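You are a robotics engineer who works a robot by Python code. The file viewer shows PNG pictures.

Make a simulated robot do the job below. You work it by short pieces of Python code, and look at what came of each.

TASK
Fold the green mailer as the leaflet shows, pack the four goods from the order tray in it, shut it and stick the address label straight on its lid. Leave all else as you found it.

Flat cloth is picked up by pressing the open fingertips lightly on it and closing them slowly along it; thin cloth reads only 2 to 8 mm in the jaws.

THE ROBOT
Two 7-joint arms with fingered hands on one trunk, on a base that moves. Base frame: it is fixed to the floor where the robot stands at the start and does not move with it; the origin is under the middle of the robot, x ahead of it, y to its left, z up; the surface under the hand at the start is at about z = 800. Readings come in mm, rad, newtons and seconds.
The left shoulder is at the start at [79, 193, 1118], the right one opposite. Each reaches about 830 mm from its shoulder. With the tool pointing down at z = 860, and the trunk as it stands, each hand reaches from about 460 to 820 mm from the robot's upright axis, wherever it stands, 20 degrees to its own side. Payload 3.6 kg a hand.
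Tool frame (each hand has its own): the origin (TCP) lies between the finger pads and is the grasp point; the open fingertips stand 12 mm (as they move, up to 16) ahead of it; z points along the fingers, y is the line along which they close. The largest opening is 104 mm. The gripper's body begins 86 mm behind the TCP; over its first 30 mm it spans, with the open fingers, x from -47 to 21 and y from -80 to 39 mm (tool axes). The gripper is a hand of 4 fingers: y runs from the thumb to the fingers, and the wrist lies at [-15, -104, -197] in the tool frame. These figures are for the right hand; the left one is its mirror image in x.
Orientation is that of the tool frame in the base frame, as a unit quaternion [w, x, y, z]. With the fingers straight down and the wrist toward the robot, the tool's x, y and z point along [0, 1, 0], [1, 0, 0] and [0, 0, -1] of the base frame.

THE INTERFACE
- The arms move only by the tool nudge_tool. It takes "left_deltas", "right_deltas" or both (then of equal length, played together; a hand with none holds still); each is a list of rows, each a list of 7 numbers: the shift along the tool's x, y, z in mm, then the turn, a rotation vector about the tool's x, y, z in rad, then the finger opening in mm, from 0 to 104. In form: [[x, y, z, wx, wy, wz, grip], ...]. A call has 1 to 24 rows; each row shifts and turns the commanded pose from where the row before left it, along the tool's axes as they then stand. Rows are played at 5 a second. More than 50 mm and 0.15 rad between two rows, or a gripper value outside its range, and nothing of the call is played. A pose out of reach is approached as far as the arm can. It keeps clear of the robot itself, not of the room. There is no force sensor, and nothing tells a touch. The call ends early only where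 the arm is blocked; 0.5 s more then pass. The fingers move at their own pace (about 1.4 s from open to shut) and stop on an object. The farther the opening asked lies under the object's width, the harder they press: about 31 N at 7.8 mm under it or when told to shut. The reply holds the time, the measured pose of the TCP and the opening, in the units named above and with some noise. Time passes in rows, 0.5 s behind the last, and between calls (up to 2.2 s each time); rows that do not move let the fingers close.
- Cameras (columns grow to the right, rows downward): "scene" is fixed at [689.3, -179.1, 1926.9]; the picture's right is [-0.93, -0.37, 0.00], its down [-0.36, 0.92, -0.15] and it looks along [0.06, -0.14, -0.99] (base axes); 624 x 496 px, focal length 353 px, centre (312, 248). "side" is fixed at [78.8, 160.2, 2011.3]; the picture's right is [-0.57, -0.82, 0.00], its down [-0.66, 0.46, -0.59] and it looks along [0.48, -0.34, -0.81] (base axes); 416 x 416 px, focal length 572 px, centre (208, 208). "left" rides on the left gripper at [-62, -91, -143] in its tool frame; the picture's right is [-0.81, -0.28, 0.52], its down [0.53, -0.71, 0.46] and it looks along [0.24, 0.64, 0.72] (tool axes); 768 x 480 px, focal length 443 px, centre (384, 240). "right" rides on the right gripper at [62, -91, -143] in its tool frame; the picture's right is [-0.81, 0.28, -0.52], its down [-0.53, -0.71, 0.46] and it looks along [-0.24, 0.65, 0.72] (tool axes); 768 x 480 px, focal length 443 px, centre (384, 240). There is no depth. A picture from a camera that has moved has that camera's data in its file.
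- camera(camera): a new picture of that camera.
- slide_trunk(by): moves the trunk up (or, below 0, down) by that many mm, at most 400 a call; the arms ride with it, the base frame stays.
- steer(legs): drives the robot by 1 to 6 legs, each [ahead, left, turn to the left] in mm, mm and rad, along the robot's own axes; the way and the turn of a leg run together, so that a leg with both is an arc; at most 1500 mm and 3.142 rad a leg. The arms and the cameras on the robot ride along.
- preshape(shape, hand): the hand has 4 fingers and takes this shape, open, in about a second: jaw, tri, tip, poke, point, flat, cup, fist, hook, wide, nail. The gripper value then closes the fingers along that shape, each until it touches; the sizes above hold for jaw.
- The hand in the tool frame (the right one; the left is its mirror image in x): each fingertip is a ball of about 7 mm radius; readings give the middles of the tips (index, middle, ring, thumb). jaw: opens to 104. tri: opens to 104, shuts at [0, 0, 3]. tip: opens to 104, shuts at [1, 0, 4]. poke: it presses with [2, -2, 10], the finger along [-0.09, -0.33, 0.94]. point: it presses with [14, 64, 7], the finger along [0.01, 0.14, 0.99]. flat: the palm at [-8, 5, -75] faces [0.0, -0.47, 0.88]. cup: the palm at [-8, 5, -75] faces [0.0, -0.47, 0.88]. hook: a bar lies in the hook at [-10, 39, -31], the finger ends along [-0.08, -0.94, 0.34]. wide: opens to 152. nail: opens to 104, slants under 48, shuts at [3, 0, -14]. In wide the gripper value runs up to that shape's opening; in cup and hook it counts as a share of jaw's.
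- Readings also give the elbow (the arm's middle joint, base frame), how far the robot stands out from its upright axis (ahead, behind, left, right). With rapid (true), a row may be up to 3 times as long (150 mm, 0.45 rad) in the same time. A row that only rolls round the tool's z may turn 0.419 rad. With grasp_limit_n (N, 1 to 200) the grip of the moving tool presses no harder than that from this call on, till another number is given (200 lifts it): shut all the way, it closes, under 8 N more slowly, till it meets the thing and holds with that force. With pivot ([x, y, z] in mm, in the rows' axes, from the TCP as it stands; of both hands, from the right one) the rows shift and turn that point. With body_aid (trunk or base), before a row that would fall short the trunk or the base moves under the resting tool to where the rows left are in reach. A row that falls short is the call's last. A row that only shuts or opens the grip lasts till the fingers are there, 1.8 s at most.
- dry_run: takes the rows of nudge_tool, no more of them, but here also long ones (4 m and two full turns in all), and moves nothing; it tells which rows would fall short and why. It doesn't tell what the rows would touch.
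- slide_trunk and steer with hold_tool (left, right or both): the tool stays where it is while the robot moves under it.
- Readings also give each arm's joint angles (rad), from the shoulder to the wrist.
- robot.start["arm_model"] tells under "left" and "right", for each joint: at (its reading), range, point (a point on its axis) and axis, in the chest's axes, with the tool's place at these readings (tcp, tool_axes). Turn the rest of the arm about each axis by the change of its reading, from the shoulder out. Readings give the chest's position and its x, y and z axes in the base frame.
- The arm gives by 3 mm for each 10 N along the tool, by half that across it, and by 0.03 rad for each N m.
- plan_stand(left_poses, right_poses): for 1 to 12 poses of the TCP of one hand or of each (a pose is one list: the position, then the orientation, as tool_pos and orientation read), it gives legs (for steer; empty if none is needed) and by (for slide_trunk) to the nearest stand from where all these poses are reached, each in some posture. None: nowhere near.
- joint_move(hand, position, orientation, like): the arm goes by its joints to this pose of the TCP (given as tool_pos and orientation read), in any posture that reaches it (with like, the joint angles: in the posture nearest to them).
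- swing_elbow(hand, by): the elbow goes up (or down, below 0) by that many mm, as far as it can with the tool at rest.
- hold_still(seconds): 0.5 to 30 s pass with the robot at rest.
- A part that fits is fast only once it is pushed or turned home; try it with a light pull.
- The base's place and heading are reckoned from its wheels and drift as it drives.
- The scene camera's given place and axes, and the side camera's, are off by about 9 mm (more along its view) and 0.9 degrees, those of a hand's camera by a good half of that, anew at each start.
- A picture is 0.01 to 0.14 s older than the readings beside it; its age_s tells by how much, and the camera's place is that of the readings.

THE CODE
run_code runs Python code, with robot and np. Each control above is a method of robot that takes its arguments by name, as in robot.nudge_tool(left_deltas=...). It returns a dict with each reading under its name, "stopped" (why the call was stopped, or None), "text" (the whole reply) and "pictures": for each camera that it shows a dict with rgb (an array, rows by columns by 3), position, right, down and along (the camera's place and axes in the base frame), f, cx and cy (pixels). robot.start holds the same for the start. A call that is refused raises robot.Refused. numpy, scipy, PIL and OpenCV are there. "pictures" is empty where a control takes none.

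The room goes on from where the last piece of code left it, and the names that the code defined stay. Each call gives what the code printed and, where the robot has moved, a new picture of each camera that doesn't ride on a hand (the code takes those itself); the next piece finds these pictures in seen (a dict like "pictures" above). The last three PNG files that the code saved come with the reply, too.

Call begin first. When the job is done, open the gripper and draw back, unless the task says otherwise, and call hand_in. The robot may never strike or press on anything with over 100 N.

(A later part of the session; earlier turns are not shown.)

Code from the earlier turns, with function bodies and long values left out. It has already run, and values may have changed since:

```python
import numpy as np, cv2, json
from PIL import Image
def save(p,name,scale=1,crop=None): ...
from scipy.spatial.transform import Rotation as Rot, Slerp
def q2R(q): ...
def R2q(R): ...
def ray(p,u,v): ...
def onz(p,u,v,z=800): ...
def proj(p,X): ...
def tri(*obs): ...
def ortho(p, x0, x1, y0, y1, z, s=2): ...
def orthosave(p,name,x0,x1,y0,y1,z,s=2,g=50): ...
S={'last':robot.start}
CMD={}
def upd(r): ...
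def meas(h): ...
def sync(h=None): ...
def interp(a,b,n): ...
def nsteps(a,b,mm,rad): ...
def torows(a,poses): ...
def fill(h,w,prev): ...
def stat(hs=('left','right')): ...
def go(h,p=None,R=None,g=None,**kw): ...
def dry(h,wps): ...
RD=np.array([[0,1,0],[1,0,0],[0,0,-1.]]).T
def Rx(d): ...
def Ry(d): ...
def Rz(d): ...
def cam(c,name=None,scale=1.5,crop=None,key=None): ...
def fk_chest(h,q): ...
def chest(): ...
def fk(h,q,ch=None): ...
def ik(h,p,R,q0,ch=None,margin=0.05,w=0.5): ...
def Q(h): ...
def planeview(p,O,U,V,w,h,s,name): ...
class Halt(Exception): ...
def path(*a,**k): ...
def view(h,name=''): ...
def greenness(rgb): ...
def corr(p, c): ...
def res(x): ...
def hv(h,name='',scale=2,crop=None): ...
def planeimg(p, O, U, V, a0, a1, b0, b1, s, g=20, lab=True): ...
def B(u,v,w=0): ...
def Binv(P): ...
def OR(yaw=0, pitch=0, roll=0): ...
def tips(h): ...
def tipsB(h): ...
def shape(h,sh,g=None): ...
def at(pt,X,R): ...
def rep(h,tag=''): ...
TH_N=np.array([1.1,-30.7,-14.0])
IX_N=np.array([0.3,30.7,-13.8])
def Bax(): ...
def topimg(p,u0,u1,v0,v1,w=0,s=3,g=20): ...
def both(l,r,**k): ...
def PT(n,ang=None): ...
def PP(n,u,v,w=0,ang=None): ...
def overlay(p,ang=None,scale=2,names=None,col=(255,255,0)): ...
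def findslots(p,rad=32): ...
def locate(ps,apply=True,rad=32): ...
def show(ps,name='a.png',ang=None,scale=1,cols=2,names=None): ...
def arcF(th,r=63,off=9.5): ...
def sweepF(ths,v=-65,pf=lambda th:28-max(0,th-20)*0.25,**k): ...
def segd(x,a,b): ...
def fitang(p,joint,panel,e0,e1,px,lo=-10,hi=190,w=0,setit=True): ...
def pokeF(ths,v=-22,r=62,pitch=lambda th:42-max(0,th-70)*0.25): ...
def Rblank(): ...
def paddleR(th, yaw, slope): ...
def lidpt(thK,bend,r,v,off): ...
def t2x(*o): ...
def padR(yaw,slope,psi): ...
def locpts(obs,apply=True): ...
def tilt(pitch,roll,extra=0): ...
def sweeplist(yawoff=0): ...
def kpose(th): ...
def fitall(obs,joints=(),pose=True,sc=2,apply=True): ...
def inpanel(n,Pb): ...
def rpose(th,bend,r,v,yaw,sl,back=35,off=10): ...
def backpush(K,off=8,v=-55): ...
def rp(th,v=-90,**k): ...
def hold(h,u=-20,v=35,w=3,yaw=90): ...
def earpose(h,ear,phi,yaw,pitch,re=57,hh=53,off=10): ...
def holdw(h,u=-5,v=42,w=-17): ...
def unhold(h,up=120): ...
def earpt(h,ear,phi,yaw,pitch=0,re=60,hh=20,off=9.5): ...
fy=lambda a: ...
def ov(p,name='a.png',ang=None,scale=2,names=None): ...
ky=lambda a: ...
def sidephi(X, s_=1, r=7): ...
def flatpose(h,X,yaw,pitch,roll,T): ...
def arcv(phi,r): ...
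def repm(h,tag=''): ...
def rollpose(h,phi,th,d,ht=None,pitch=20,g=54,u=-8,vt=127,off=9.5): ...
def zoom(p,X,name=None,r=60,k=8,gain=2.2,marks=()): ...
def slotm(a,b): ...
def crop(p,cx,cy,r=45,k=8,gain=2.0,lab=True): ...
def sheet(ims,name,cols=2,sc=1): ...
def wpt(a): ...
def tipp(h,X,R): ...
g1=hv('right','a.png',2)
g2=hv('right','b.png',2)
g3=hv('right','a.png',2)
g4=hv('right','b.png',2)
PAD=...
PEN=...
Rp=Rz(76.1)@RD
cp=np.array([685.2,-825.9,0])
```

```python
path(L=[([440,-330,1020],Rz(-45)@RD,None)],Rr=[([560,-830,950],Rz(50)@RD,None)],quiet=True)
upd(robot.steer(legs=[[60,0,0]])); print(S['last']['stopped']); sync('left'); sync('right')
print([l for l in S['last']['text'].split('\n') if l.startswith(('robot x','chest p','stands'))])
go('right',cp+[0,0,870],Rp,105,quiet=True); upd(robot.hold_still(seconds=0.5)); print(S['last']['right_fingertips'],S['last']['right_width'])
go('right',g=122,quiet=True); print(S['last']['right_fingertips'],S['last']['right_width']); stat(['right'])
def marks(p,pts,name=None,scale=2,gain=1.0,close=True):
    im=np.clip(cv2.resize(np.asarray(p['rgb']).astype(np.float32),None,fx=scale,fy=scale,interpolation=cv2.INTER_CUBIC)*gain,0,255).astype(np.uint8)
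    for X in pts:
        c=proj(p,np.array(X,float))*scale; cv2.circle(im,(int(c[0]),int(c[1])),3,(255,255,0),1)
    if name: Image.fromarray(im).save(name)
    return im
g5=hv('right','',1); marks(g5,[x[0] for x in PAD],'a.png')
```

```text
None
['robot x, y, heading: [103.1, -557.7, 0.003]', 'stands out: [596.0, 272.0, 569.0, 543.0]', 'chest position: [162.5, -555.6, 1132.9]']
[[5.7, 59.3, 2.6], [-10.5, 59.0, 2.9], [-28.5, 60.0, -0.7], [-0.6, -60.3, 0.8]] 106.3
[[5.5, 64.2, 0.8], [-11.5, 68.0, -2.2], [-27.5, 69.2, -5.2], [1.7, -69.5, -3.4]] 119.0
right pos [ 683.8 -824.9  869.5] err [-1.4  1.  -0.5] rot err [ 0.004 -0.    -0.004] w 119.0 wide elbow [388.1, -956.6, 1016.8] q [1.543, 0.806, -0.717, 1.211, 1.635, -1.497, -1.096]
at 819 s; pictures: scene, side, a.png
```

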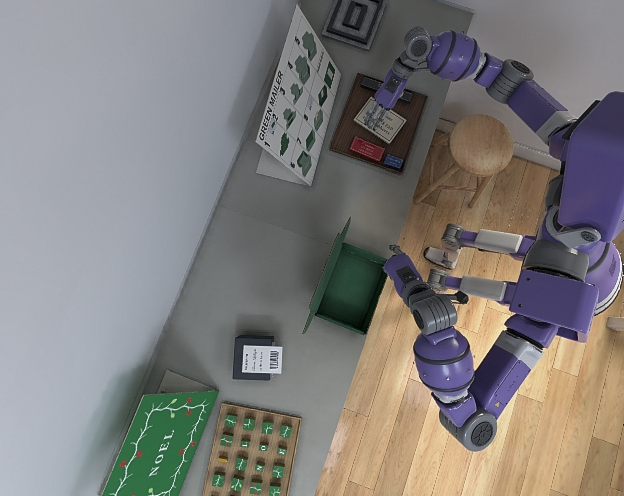

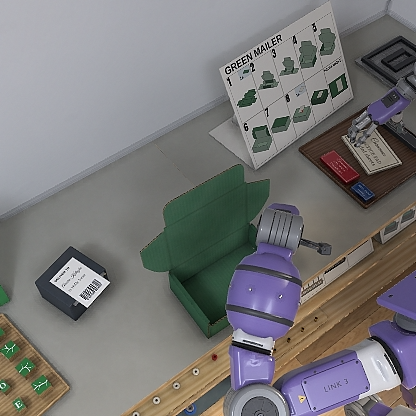

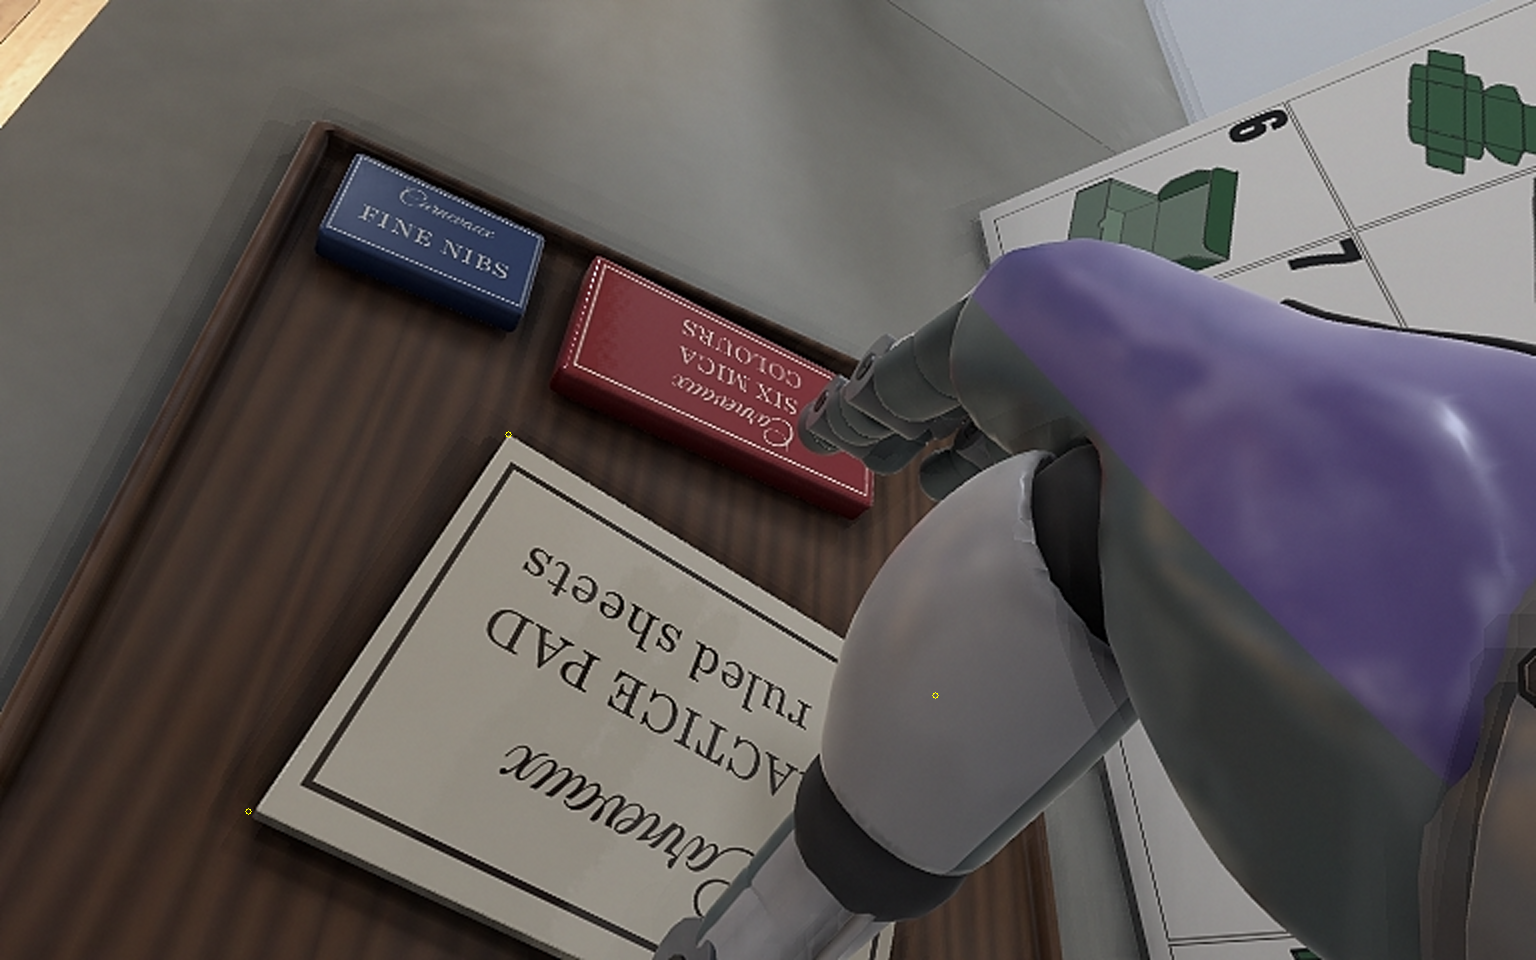

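```python
Rp=Rz(76.1)@Ry(-1)@RD; cp=np.array([686.5,-826.6,0])
go('right',cp+[0,0,830],Rp,124,mm=15,quiet=True)
def repw(h,tag=''):
    p,R=meas(h); e=p-CMD[h][0]; w=Rot.from_matrix(R@CMD[h][1].T).as_rotvec()
    print(tag,h[0],'p',p.round(1),'err',e.round(1),w.round(3),'tips',np.round(tips(h),1).tolist(),'w',S['last'][h+'_width'])
repw('right')
for z in (816,812,809,806):
    go('right',cp+[0,0,z],mm=4,quiet=True); repw('right',z)
    if (meas('right')[0]-CMD['right'][0])[2]>2.5: break
g5=hv('right','a.png',2)
```

```text
r p [ 686.9 -826.   828.3] err [ 0.4  0.6 -1.7] [ 0.    -0.002 -0.002] tips [[697.7, -760.2, 829.4], [713.1, -761.3, 831.4], [730.5, -766.4, 835.2], [670.3, -893.9, 831.6]] w 118.0
816 r p [ 687.5 -825.6  814.8] err [ 1.   1.  -1.2] [ 0.    -0.002 -0.002] tips [[698.3, -759.8, 815.9], [713.7, -760.9, 817.9], [731.1, -766.0, 821.7], [670.9, -893.5, 818.1]] w 118.1
812 r p [ 686.6 -827.6  813. ] err [ 0.1 -1.   1. ] [ 0.    -0.002 -0.002] tips [[697.4, -761.8, 814.1], [712.8, -762.9, 816.1], [730.2, -768.0, 819.9], [670.0, -895.5, 816.3]] w 118.1
809 r p [ 688.  -826.8  810.8] err [ 1.5 -0.2  1.8] [-0.    -0.006 -0.004] tips [[699.1, -759.0, 815.2], [715.9, -761.5, 813.7], [731.7, -767.3, 817.9], [671.2, -894.6, 814.1]] w 123.2
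806 r p [ 686.9 -826.9  808.9] err [ 0.4 -0.3  2.9] [ 0.002 -0.006 -0.004] tips [[698.3, -758.7, 814.0], [713.3, -761.8, 813.0], [730.6, -767.4, 816.1], [670.1, -894.7, 812.0]] w 125.6
at 824 s; pictures: scene, side, a.png
```

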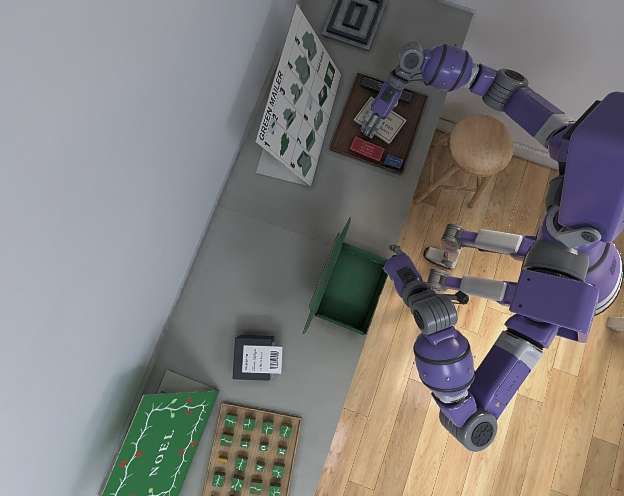

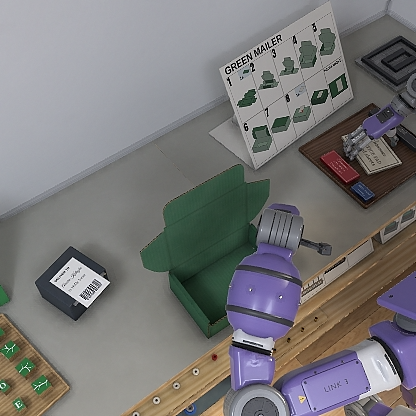

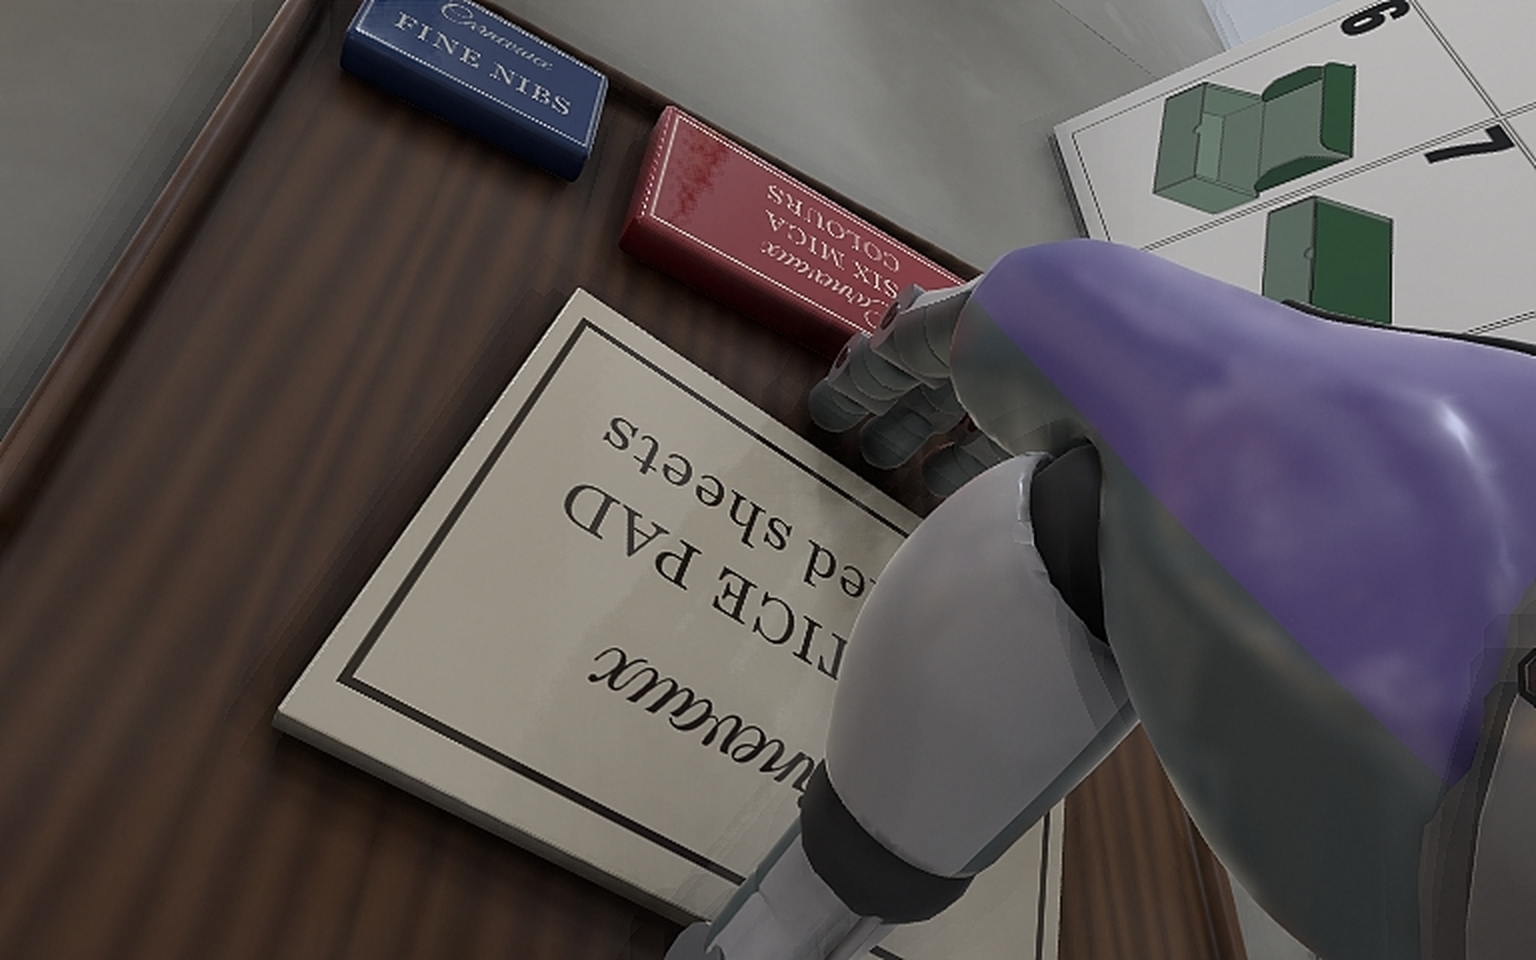

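```python
path(Rr=[(cp+[0,0,809],None,118),(cp+[0,0,811],None,112),(cp+[0,0,812],None,107)],quiet=True,grasp_limit_n=18); repw('right')
go('right',g=85,quiet=True); repw('right')
go('right',cp+[0,0,836],mm=5,quiet=True); repw('right')
g5=hv('right','a.png',2)
```

```text
r p [ 686.8 -828.6  814.2] err [ 0.3 -2.   2.2] [-0.016 -0.002 -0.006] tips [[695.3, -770.0, 813.0], [712.1, -773.0, 813.6], [728.3, -775.0, 814.8], [673.9, -884.4, 812.9]] w 116.4
 r p [ 685.7 -828.2  815.1] err [-0.8 -1.6  3.1] [-0.008 -0.003 -0.004] tips [[693.8, -770.8, 814.1], [711.0, -773.6, 813.3], [726.8, -777.6, 816.3], [670.9, -882.5, 813.5]] w 112.1
 r p [ 687.7 -827.7  835.3] err [ 1.2 -1.1 -0.7] [ 0.    -0.002 -0.006] tips [[691.8, -788.2, 830.3], [709.3, -785.3, 832.0], [726.8, -784.1, 834.3], [680.6, -857.7, 829.5]] w 83.7
at 827 s; pictures: scene, side, a.png
```

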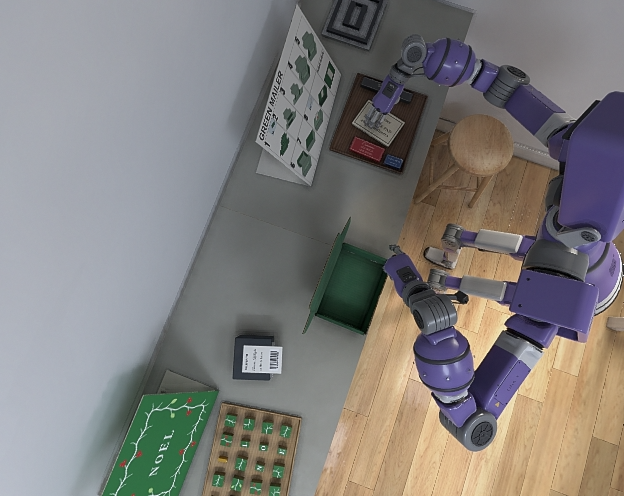

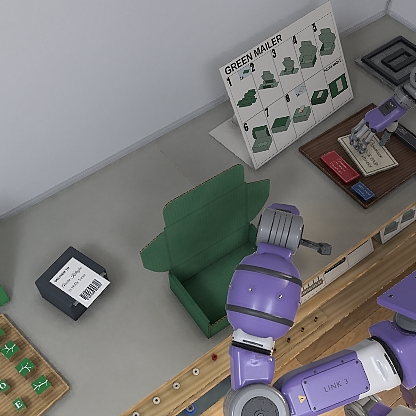

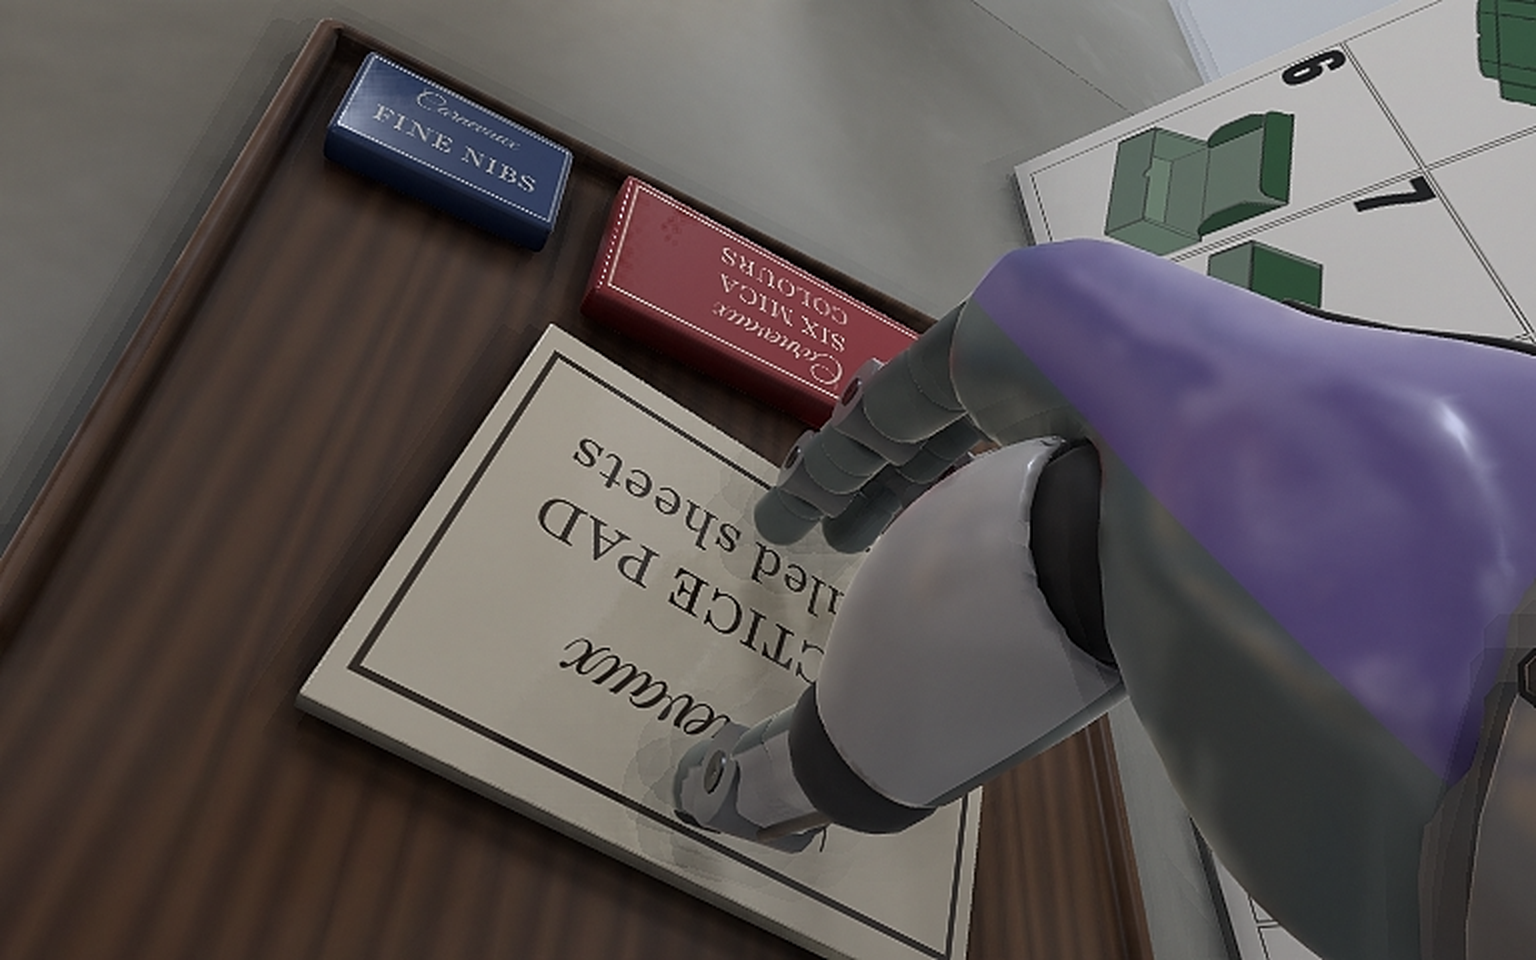

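```python
def padpose(p,a,b,z=814.5):
    A_=onz(p,a[0]/2,a[1]/2,z); B_=onz(p,b[0]/2,b[1]/2,z); s=(A_-B_)[:2]; wdt=np.linalg.norm(s); s/=wdt; l=np.array([s[1],-s[0]])
    c=(A_+B_)[:2]/2+l*73.5; print('w',round(wdt,1),'c',c.round(1),'yaw',round(np.degrees(np.arctan2(s[1],s[0])),1)); return c,np.degrees(np.arctan2(s[1],s[0]))
c,yw=padpose(g5,(551,324),(298,694))
Rp=Rz(yw)@Rx(-3)@Ry(-0.5)@RD; cp=np.r_[c,0]+5*Rp[:,0]*[1,1,0]
go('right',g=120,quiet=True,grasp_limit_n=6)
go('right',cp+[0,0,830],Rp,quiet=True)
go('right',cp+[0,0,809],mm=5,quiet=True); repw('right')
path(Rr=[(cp+[0,0,810],None,114),(cp+[0,0,810.5],None,108)],quiet=True); repw('right')
go('right',g=99,quiet=True); upd(robot.hold_still(seconds=0.5)); repw('right')
ims=[np.asarray(hv('right','',1)['rgb'])]
for z in (815,818,822):
    go('right',cp+[0,0,z],mm=1.5,quiet=True); repw('right',z); ims.append(np.asarray(hv('right','',1)['rgb']))
sheet(ims,'a.png')
```

```text
w 103.4 c [ 689.8 -813.4] yaw 77.3
 r p [ 687.3 -812.7  811.3] err [ 2.4 -0.4  2.3] [ 0.011 -0.002  0.003] tips [[695.2, -747.2, 812.2], [712.6, -750.1, 813.9], [729.9, -753.1, 817.6], [672.3, -878.2, 812.9]] w 115.1
 r p [ 685.1 -813.1  812.3] err [ 0.2 -0.8  1.8] [ 0.003  0.001 -0.001] tips [[692.5, -754.0, 810.3], [710.2, -752.3, 813.2], [724.5, -758.2, 815.1], [672.7, -872.1, 812.4]] w 114.6
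 r p [ 685.4 -812.3  814. ] err [ 0.5 -0.   3.5] [0.003 0.001 0.001] tips [[691.8, -754.0, 810.8], [710.1, -753.2, 813.9], [724.1, -763.3, 815.6], [672.1, -870.7, 811.7]] w 107.8
815 r p [ 685.2 -812.8  816.3] err [ 0.3 -0.5  1.3] [ 0.003  0.001 -0.001] tips [[692.5, -755.7, 813.7], [709.3, -755.0, 816.0], [723.6, -763.4, 818.3], [673.4, -870.7, 815.0]] w 109.5
818 r p [ 684.6 -812.3  815.1] err [-0.3 -0.  -2.9] [0.003 0.003 0.003] tips [[691.7, -755.1, 812.5], [707.8, -757.3, 813.6], [722.8, -762.7, 817.1], [673.0, -870.3, 813.8]] w 109.3
822 r p [ 684.7 -812.3  821.7] err [-0.2 -0.  -0.3] [0.005 0.    0.003] tips [[690.5, -758.3, 817.7], [707.8, -757.8, 818.7], [722.9, -766.3, 822.7], [673.8, -868.0, 818.9]] w 98.7
at 835 s; pictures: scene, side, a.png
```

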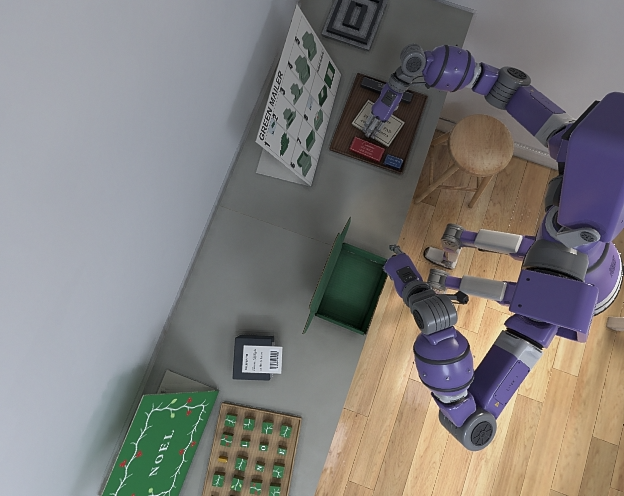

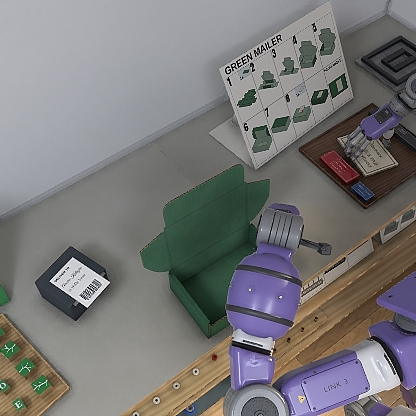

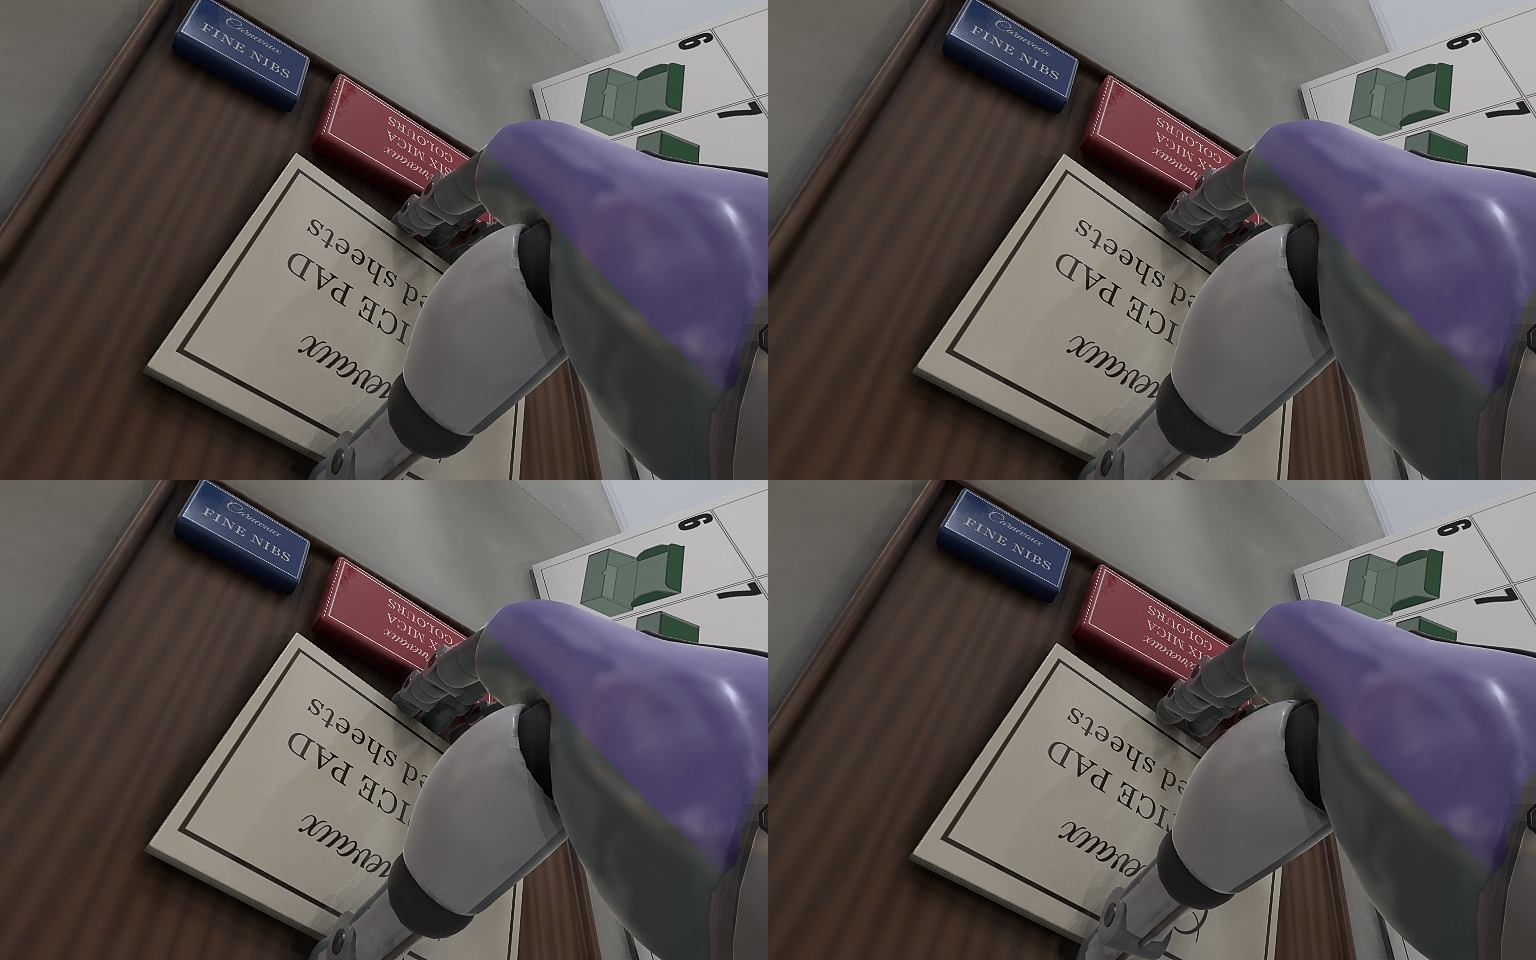

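```python
go('right',cp+[0,0,836],mm=8,quiet=True); go('right',g=118,quiet=True)
g5=hv('right','a.png',2)
print(S['last']['right_fingertips'])
```

```text
[[5.3, 61.8, 0.3], [-10.2, 66.4, 0.1], [-28.4, 67.3, -3.6], [3.0, -66.4, -1.8]]
at 837 s; pictures: scene, side, a.png
```

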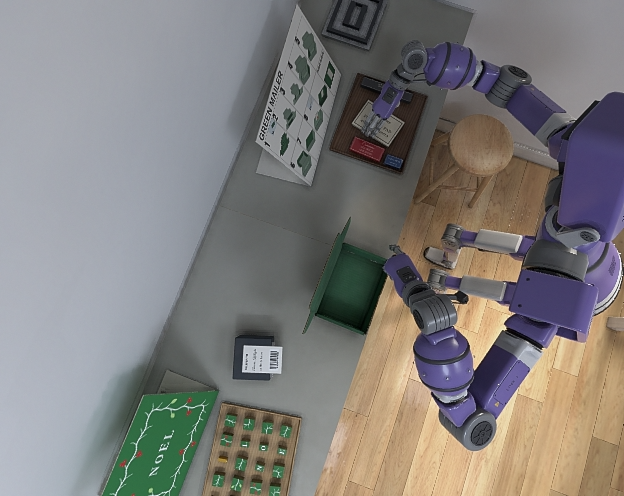

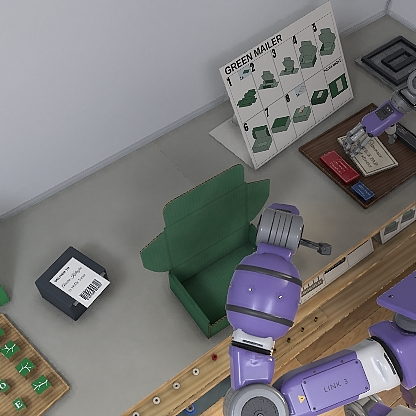

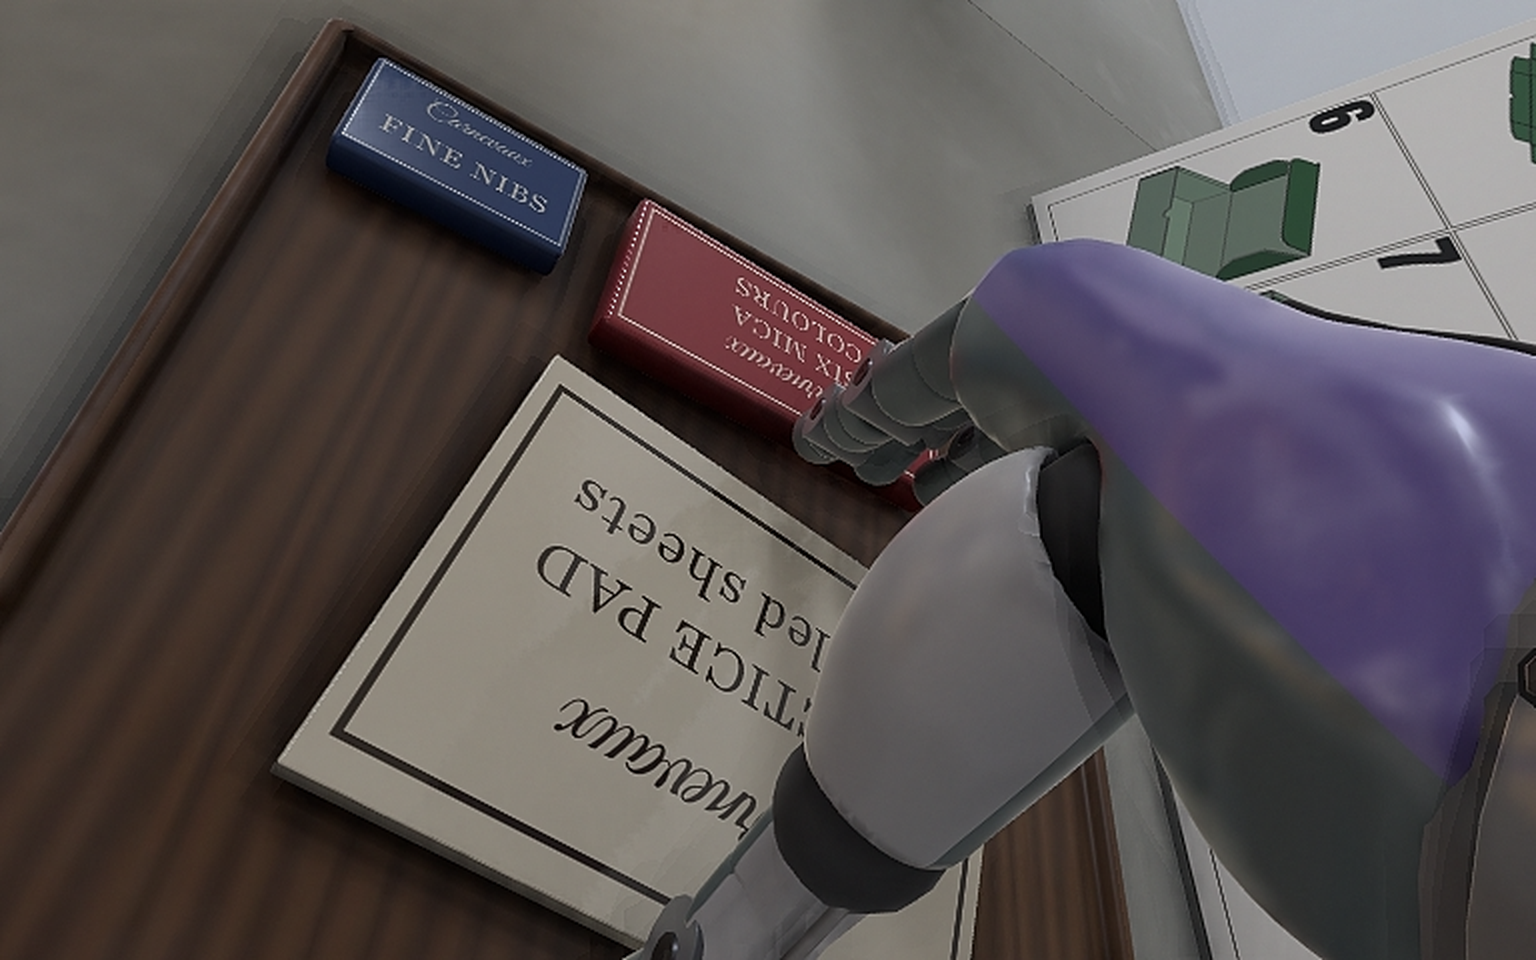

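```python
c,yw=padpose(g5,(558,354),(272,766))
Rp=Rz(yw)@Rx(2)@Ry(-0.5)@RD; cp=np.r_[c,0]+5*Rp[:,0]*[1,1,0]-2*Rp[:,1]*[1,1,0]
go('right',cp+[0,0,830],Rp,124,quiet=True,grasp_limit_n=12)
go('right',cp+[0,0,808],mm=5,quiet=True); repw('right')
path(Rr=[(cp+[0,0,809],None,116),(cp+[0,0,810],None,108)],quiet=True); repw('right')
go('right',g=98,quiet=True); upd(robot.hold_still(seconds=0.5)); repw('right')
TH=np.array([0,-59,1.5]); X0=CMD['right'][0]+Rp@TH
ims=[np.asarray(hv('right','',1)['rgb'])]
for a in (3,6,10):
    R=Rz(yw)@Rx(2)@Ry(-0.5-a)@RD
    go('right',at(TH,X0,R),R,rad=0.015,quiet=True); repw('right',a); ims.append(np.asarray(hv('right','',1)['rgb']))
sheet(ims,'a.png')
```

```text
w 105.4 c [ 690.8 -813. ] yaw 77.7
 r p [ 687.5 -814.6  809.8] err [ 2.  -0.7  1.8] [ 0.007 -0.003 -0.005] tips [[696.7, -745.5, 813.9], [713.2, -749.3, 812.6], [730.8, -752.7, 815.9], [671.7, -881.3, 812.5]] w 124.1
 r p [ 686.9 -814.2  812. ] err [ 1.4 -0.3  2. ] [-0.003 -0.003 -0.005] tips [[693.8, -754.0, 811.5], [712.2, -753.2, 813.3], [728.7, -758.4, 814.4], [673.5, -873.6, 812.9]] w 120.3
 r p [ 687.1 -814.1  815.2] err [ 1.6 -0.2  5.2] [ 0.003 -0.004 -0.003] tips [[692.9, -756.1, 813.5], [711.8, -754.9, 815.1], [726.2, -762.6, 816.0], [673.8, -870.4, 813.0]] w 111.0
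3 r p [ 687.3 -814.1  816.9] err [ 1.7 -0.   3.8] [-0.011 -0.003 -0.002] tips [[693.4, -756.6, 817.5], [710.7, -759.2, 817.1], [726.4, -764.0, 817.9], [674.6, -869.3, 812.1]] w 100.8
6 r p [ 687.2 -815.9  819.5] err [ 1.6 -1.5  3.3] [-0.008  0.003 -0.002] tips [[692.1, -764.1, 820.6], [709.4, -766.1, 820.7], [726.3, -766.0, 823.4], [674.5, -870.7, 811.7]] w 96.0
10 r p [ 687.1 -815.3  824.5] err [ 1.5 -0.1  4.3] [-0.012  0.    -0.001] tips [[693.3, -760.3, 830.4], [709.5, -763.0, 830.1], [726.3, -766.9, 832.0], [674.5, -871.8, 812.5]] w 93.6
at 845 s; pictures: scene, side, a.png
```

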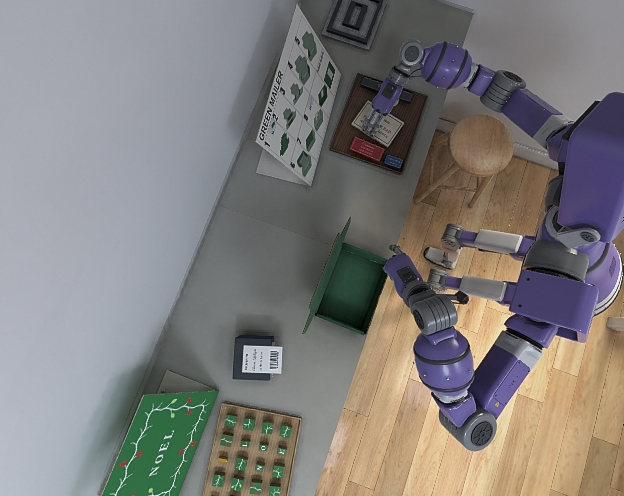

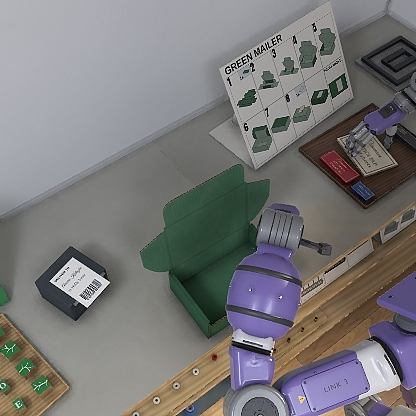

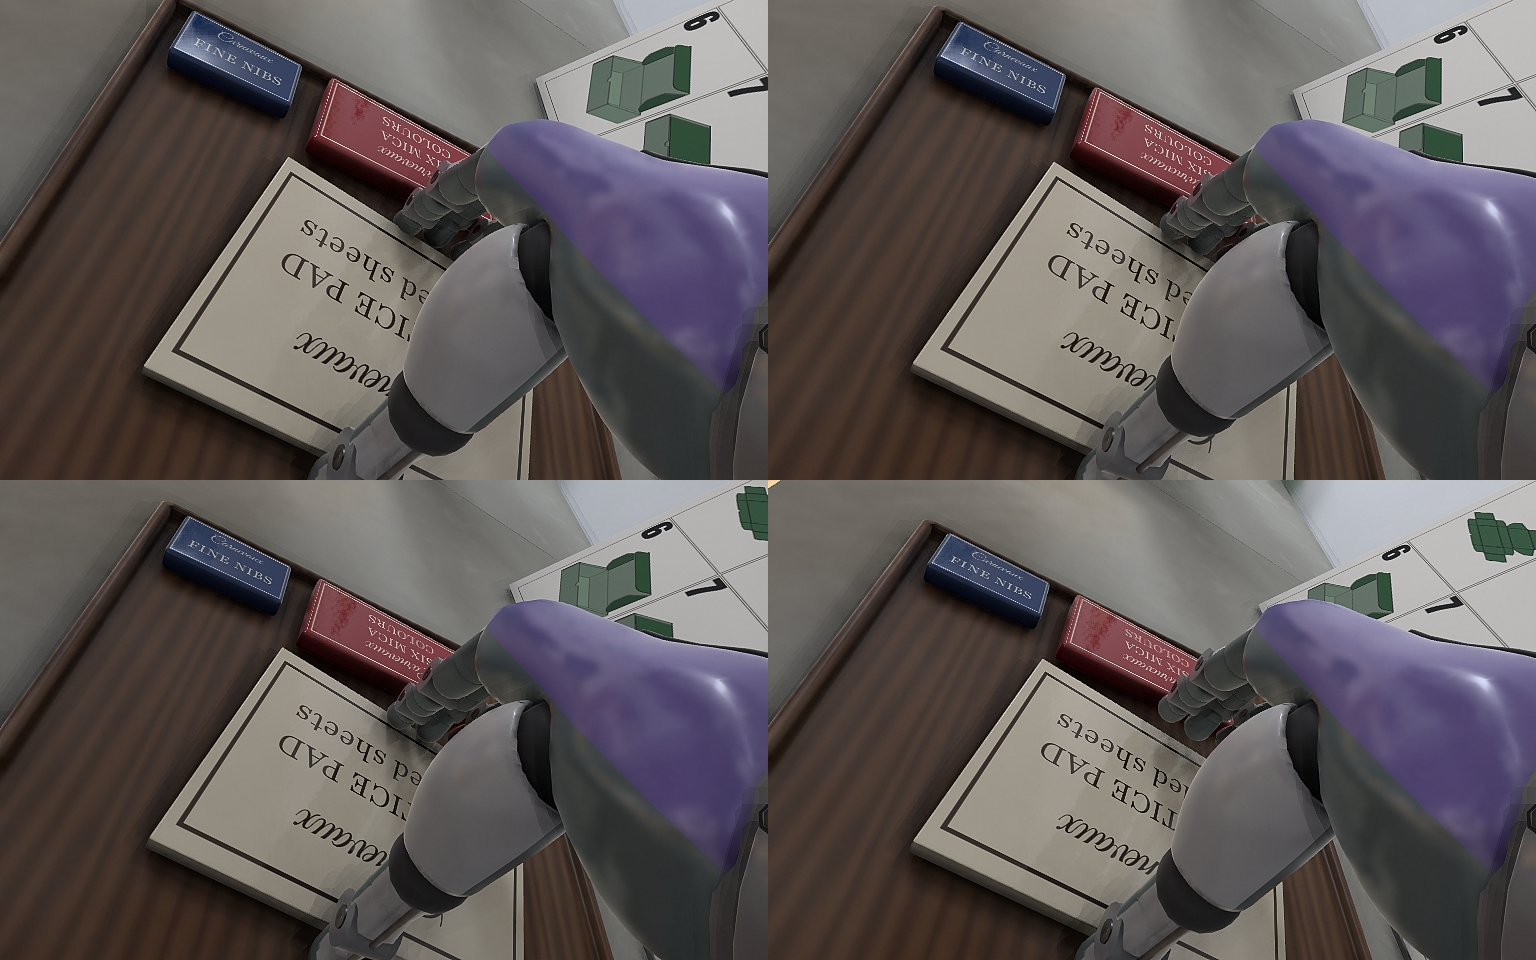

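```python
go('right',CMD['right'][0]+[0,0,50],mm=10,quiet=True,grasp_limit_n=30)
g5=hv('right','',1)
go('right',[560,-690,990],RD,quiet=True)
shape('right','nail',44); upd(robot.hold_still(seconds=0.5)); print(S['last']['right_fingertips'],TH_N,IX_N)
R=Rz(-55)@Ry(-35)@RD
go('left',[560,-440,985],R,quiet=True)
n1=hv('left','a.png',2)
```

```text
[[0.1, 28.9, -14.3], [-9.9, -4.4, -46.6], [-25.1, -6.6, -55.6], [0.9, -28.3, -15.0]] [  1.1 -30.7 -14. ] [  0.3  30.7 -13.8]
at 854 s; pictures: scene, side, a.png
```

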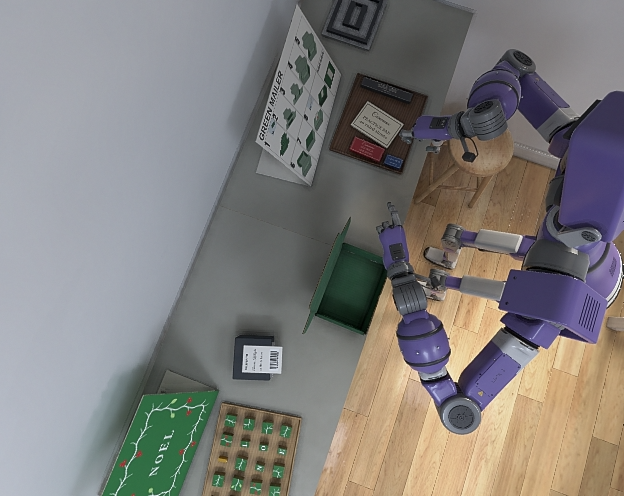

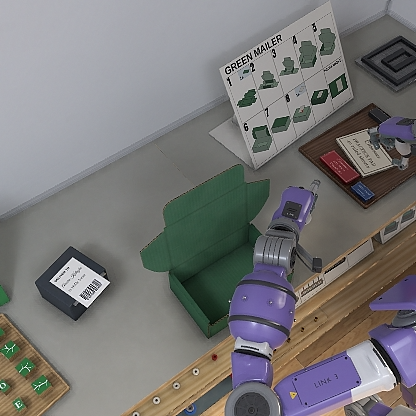

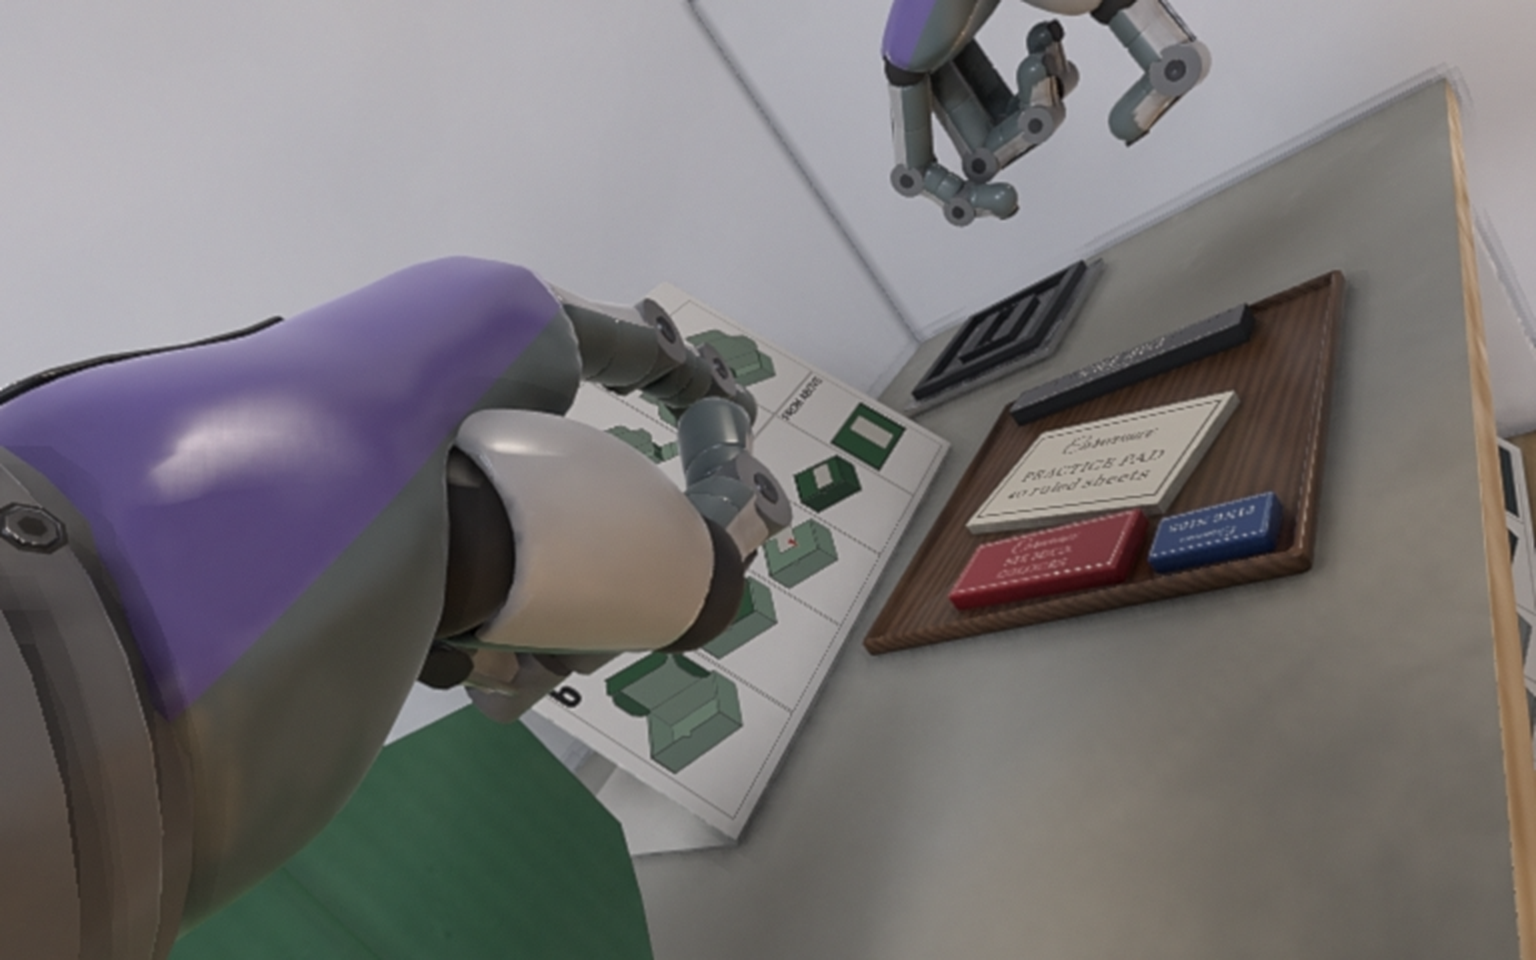

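```python
go('right',[570,-630,935],RD,quiet=True)
def prof(p,h='right',s=5):
    P,R=meas(h); return planeimg(p,P,R[:,1],R[:,2],90,-90,-90,20,s,10)
n1=hv('left','',1); im1=prof(n1,s=7)
shape('right','wide',106); upd(robot.hold_still(seconds=0.5))
n2=hv('left','',1); im2=prof(n2,s=7)
Image.fromarray(im1).save('a.png'); Image.fromarray(im2).save('b.png')
```

```text
at 858 s; pictures: scene, side, a.png, b.png
```

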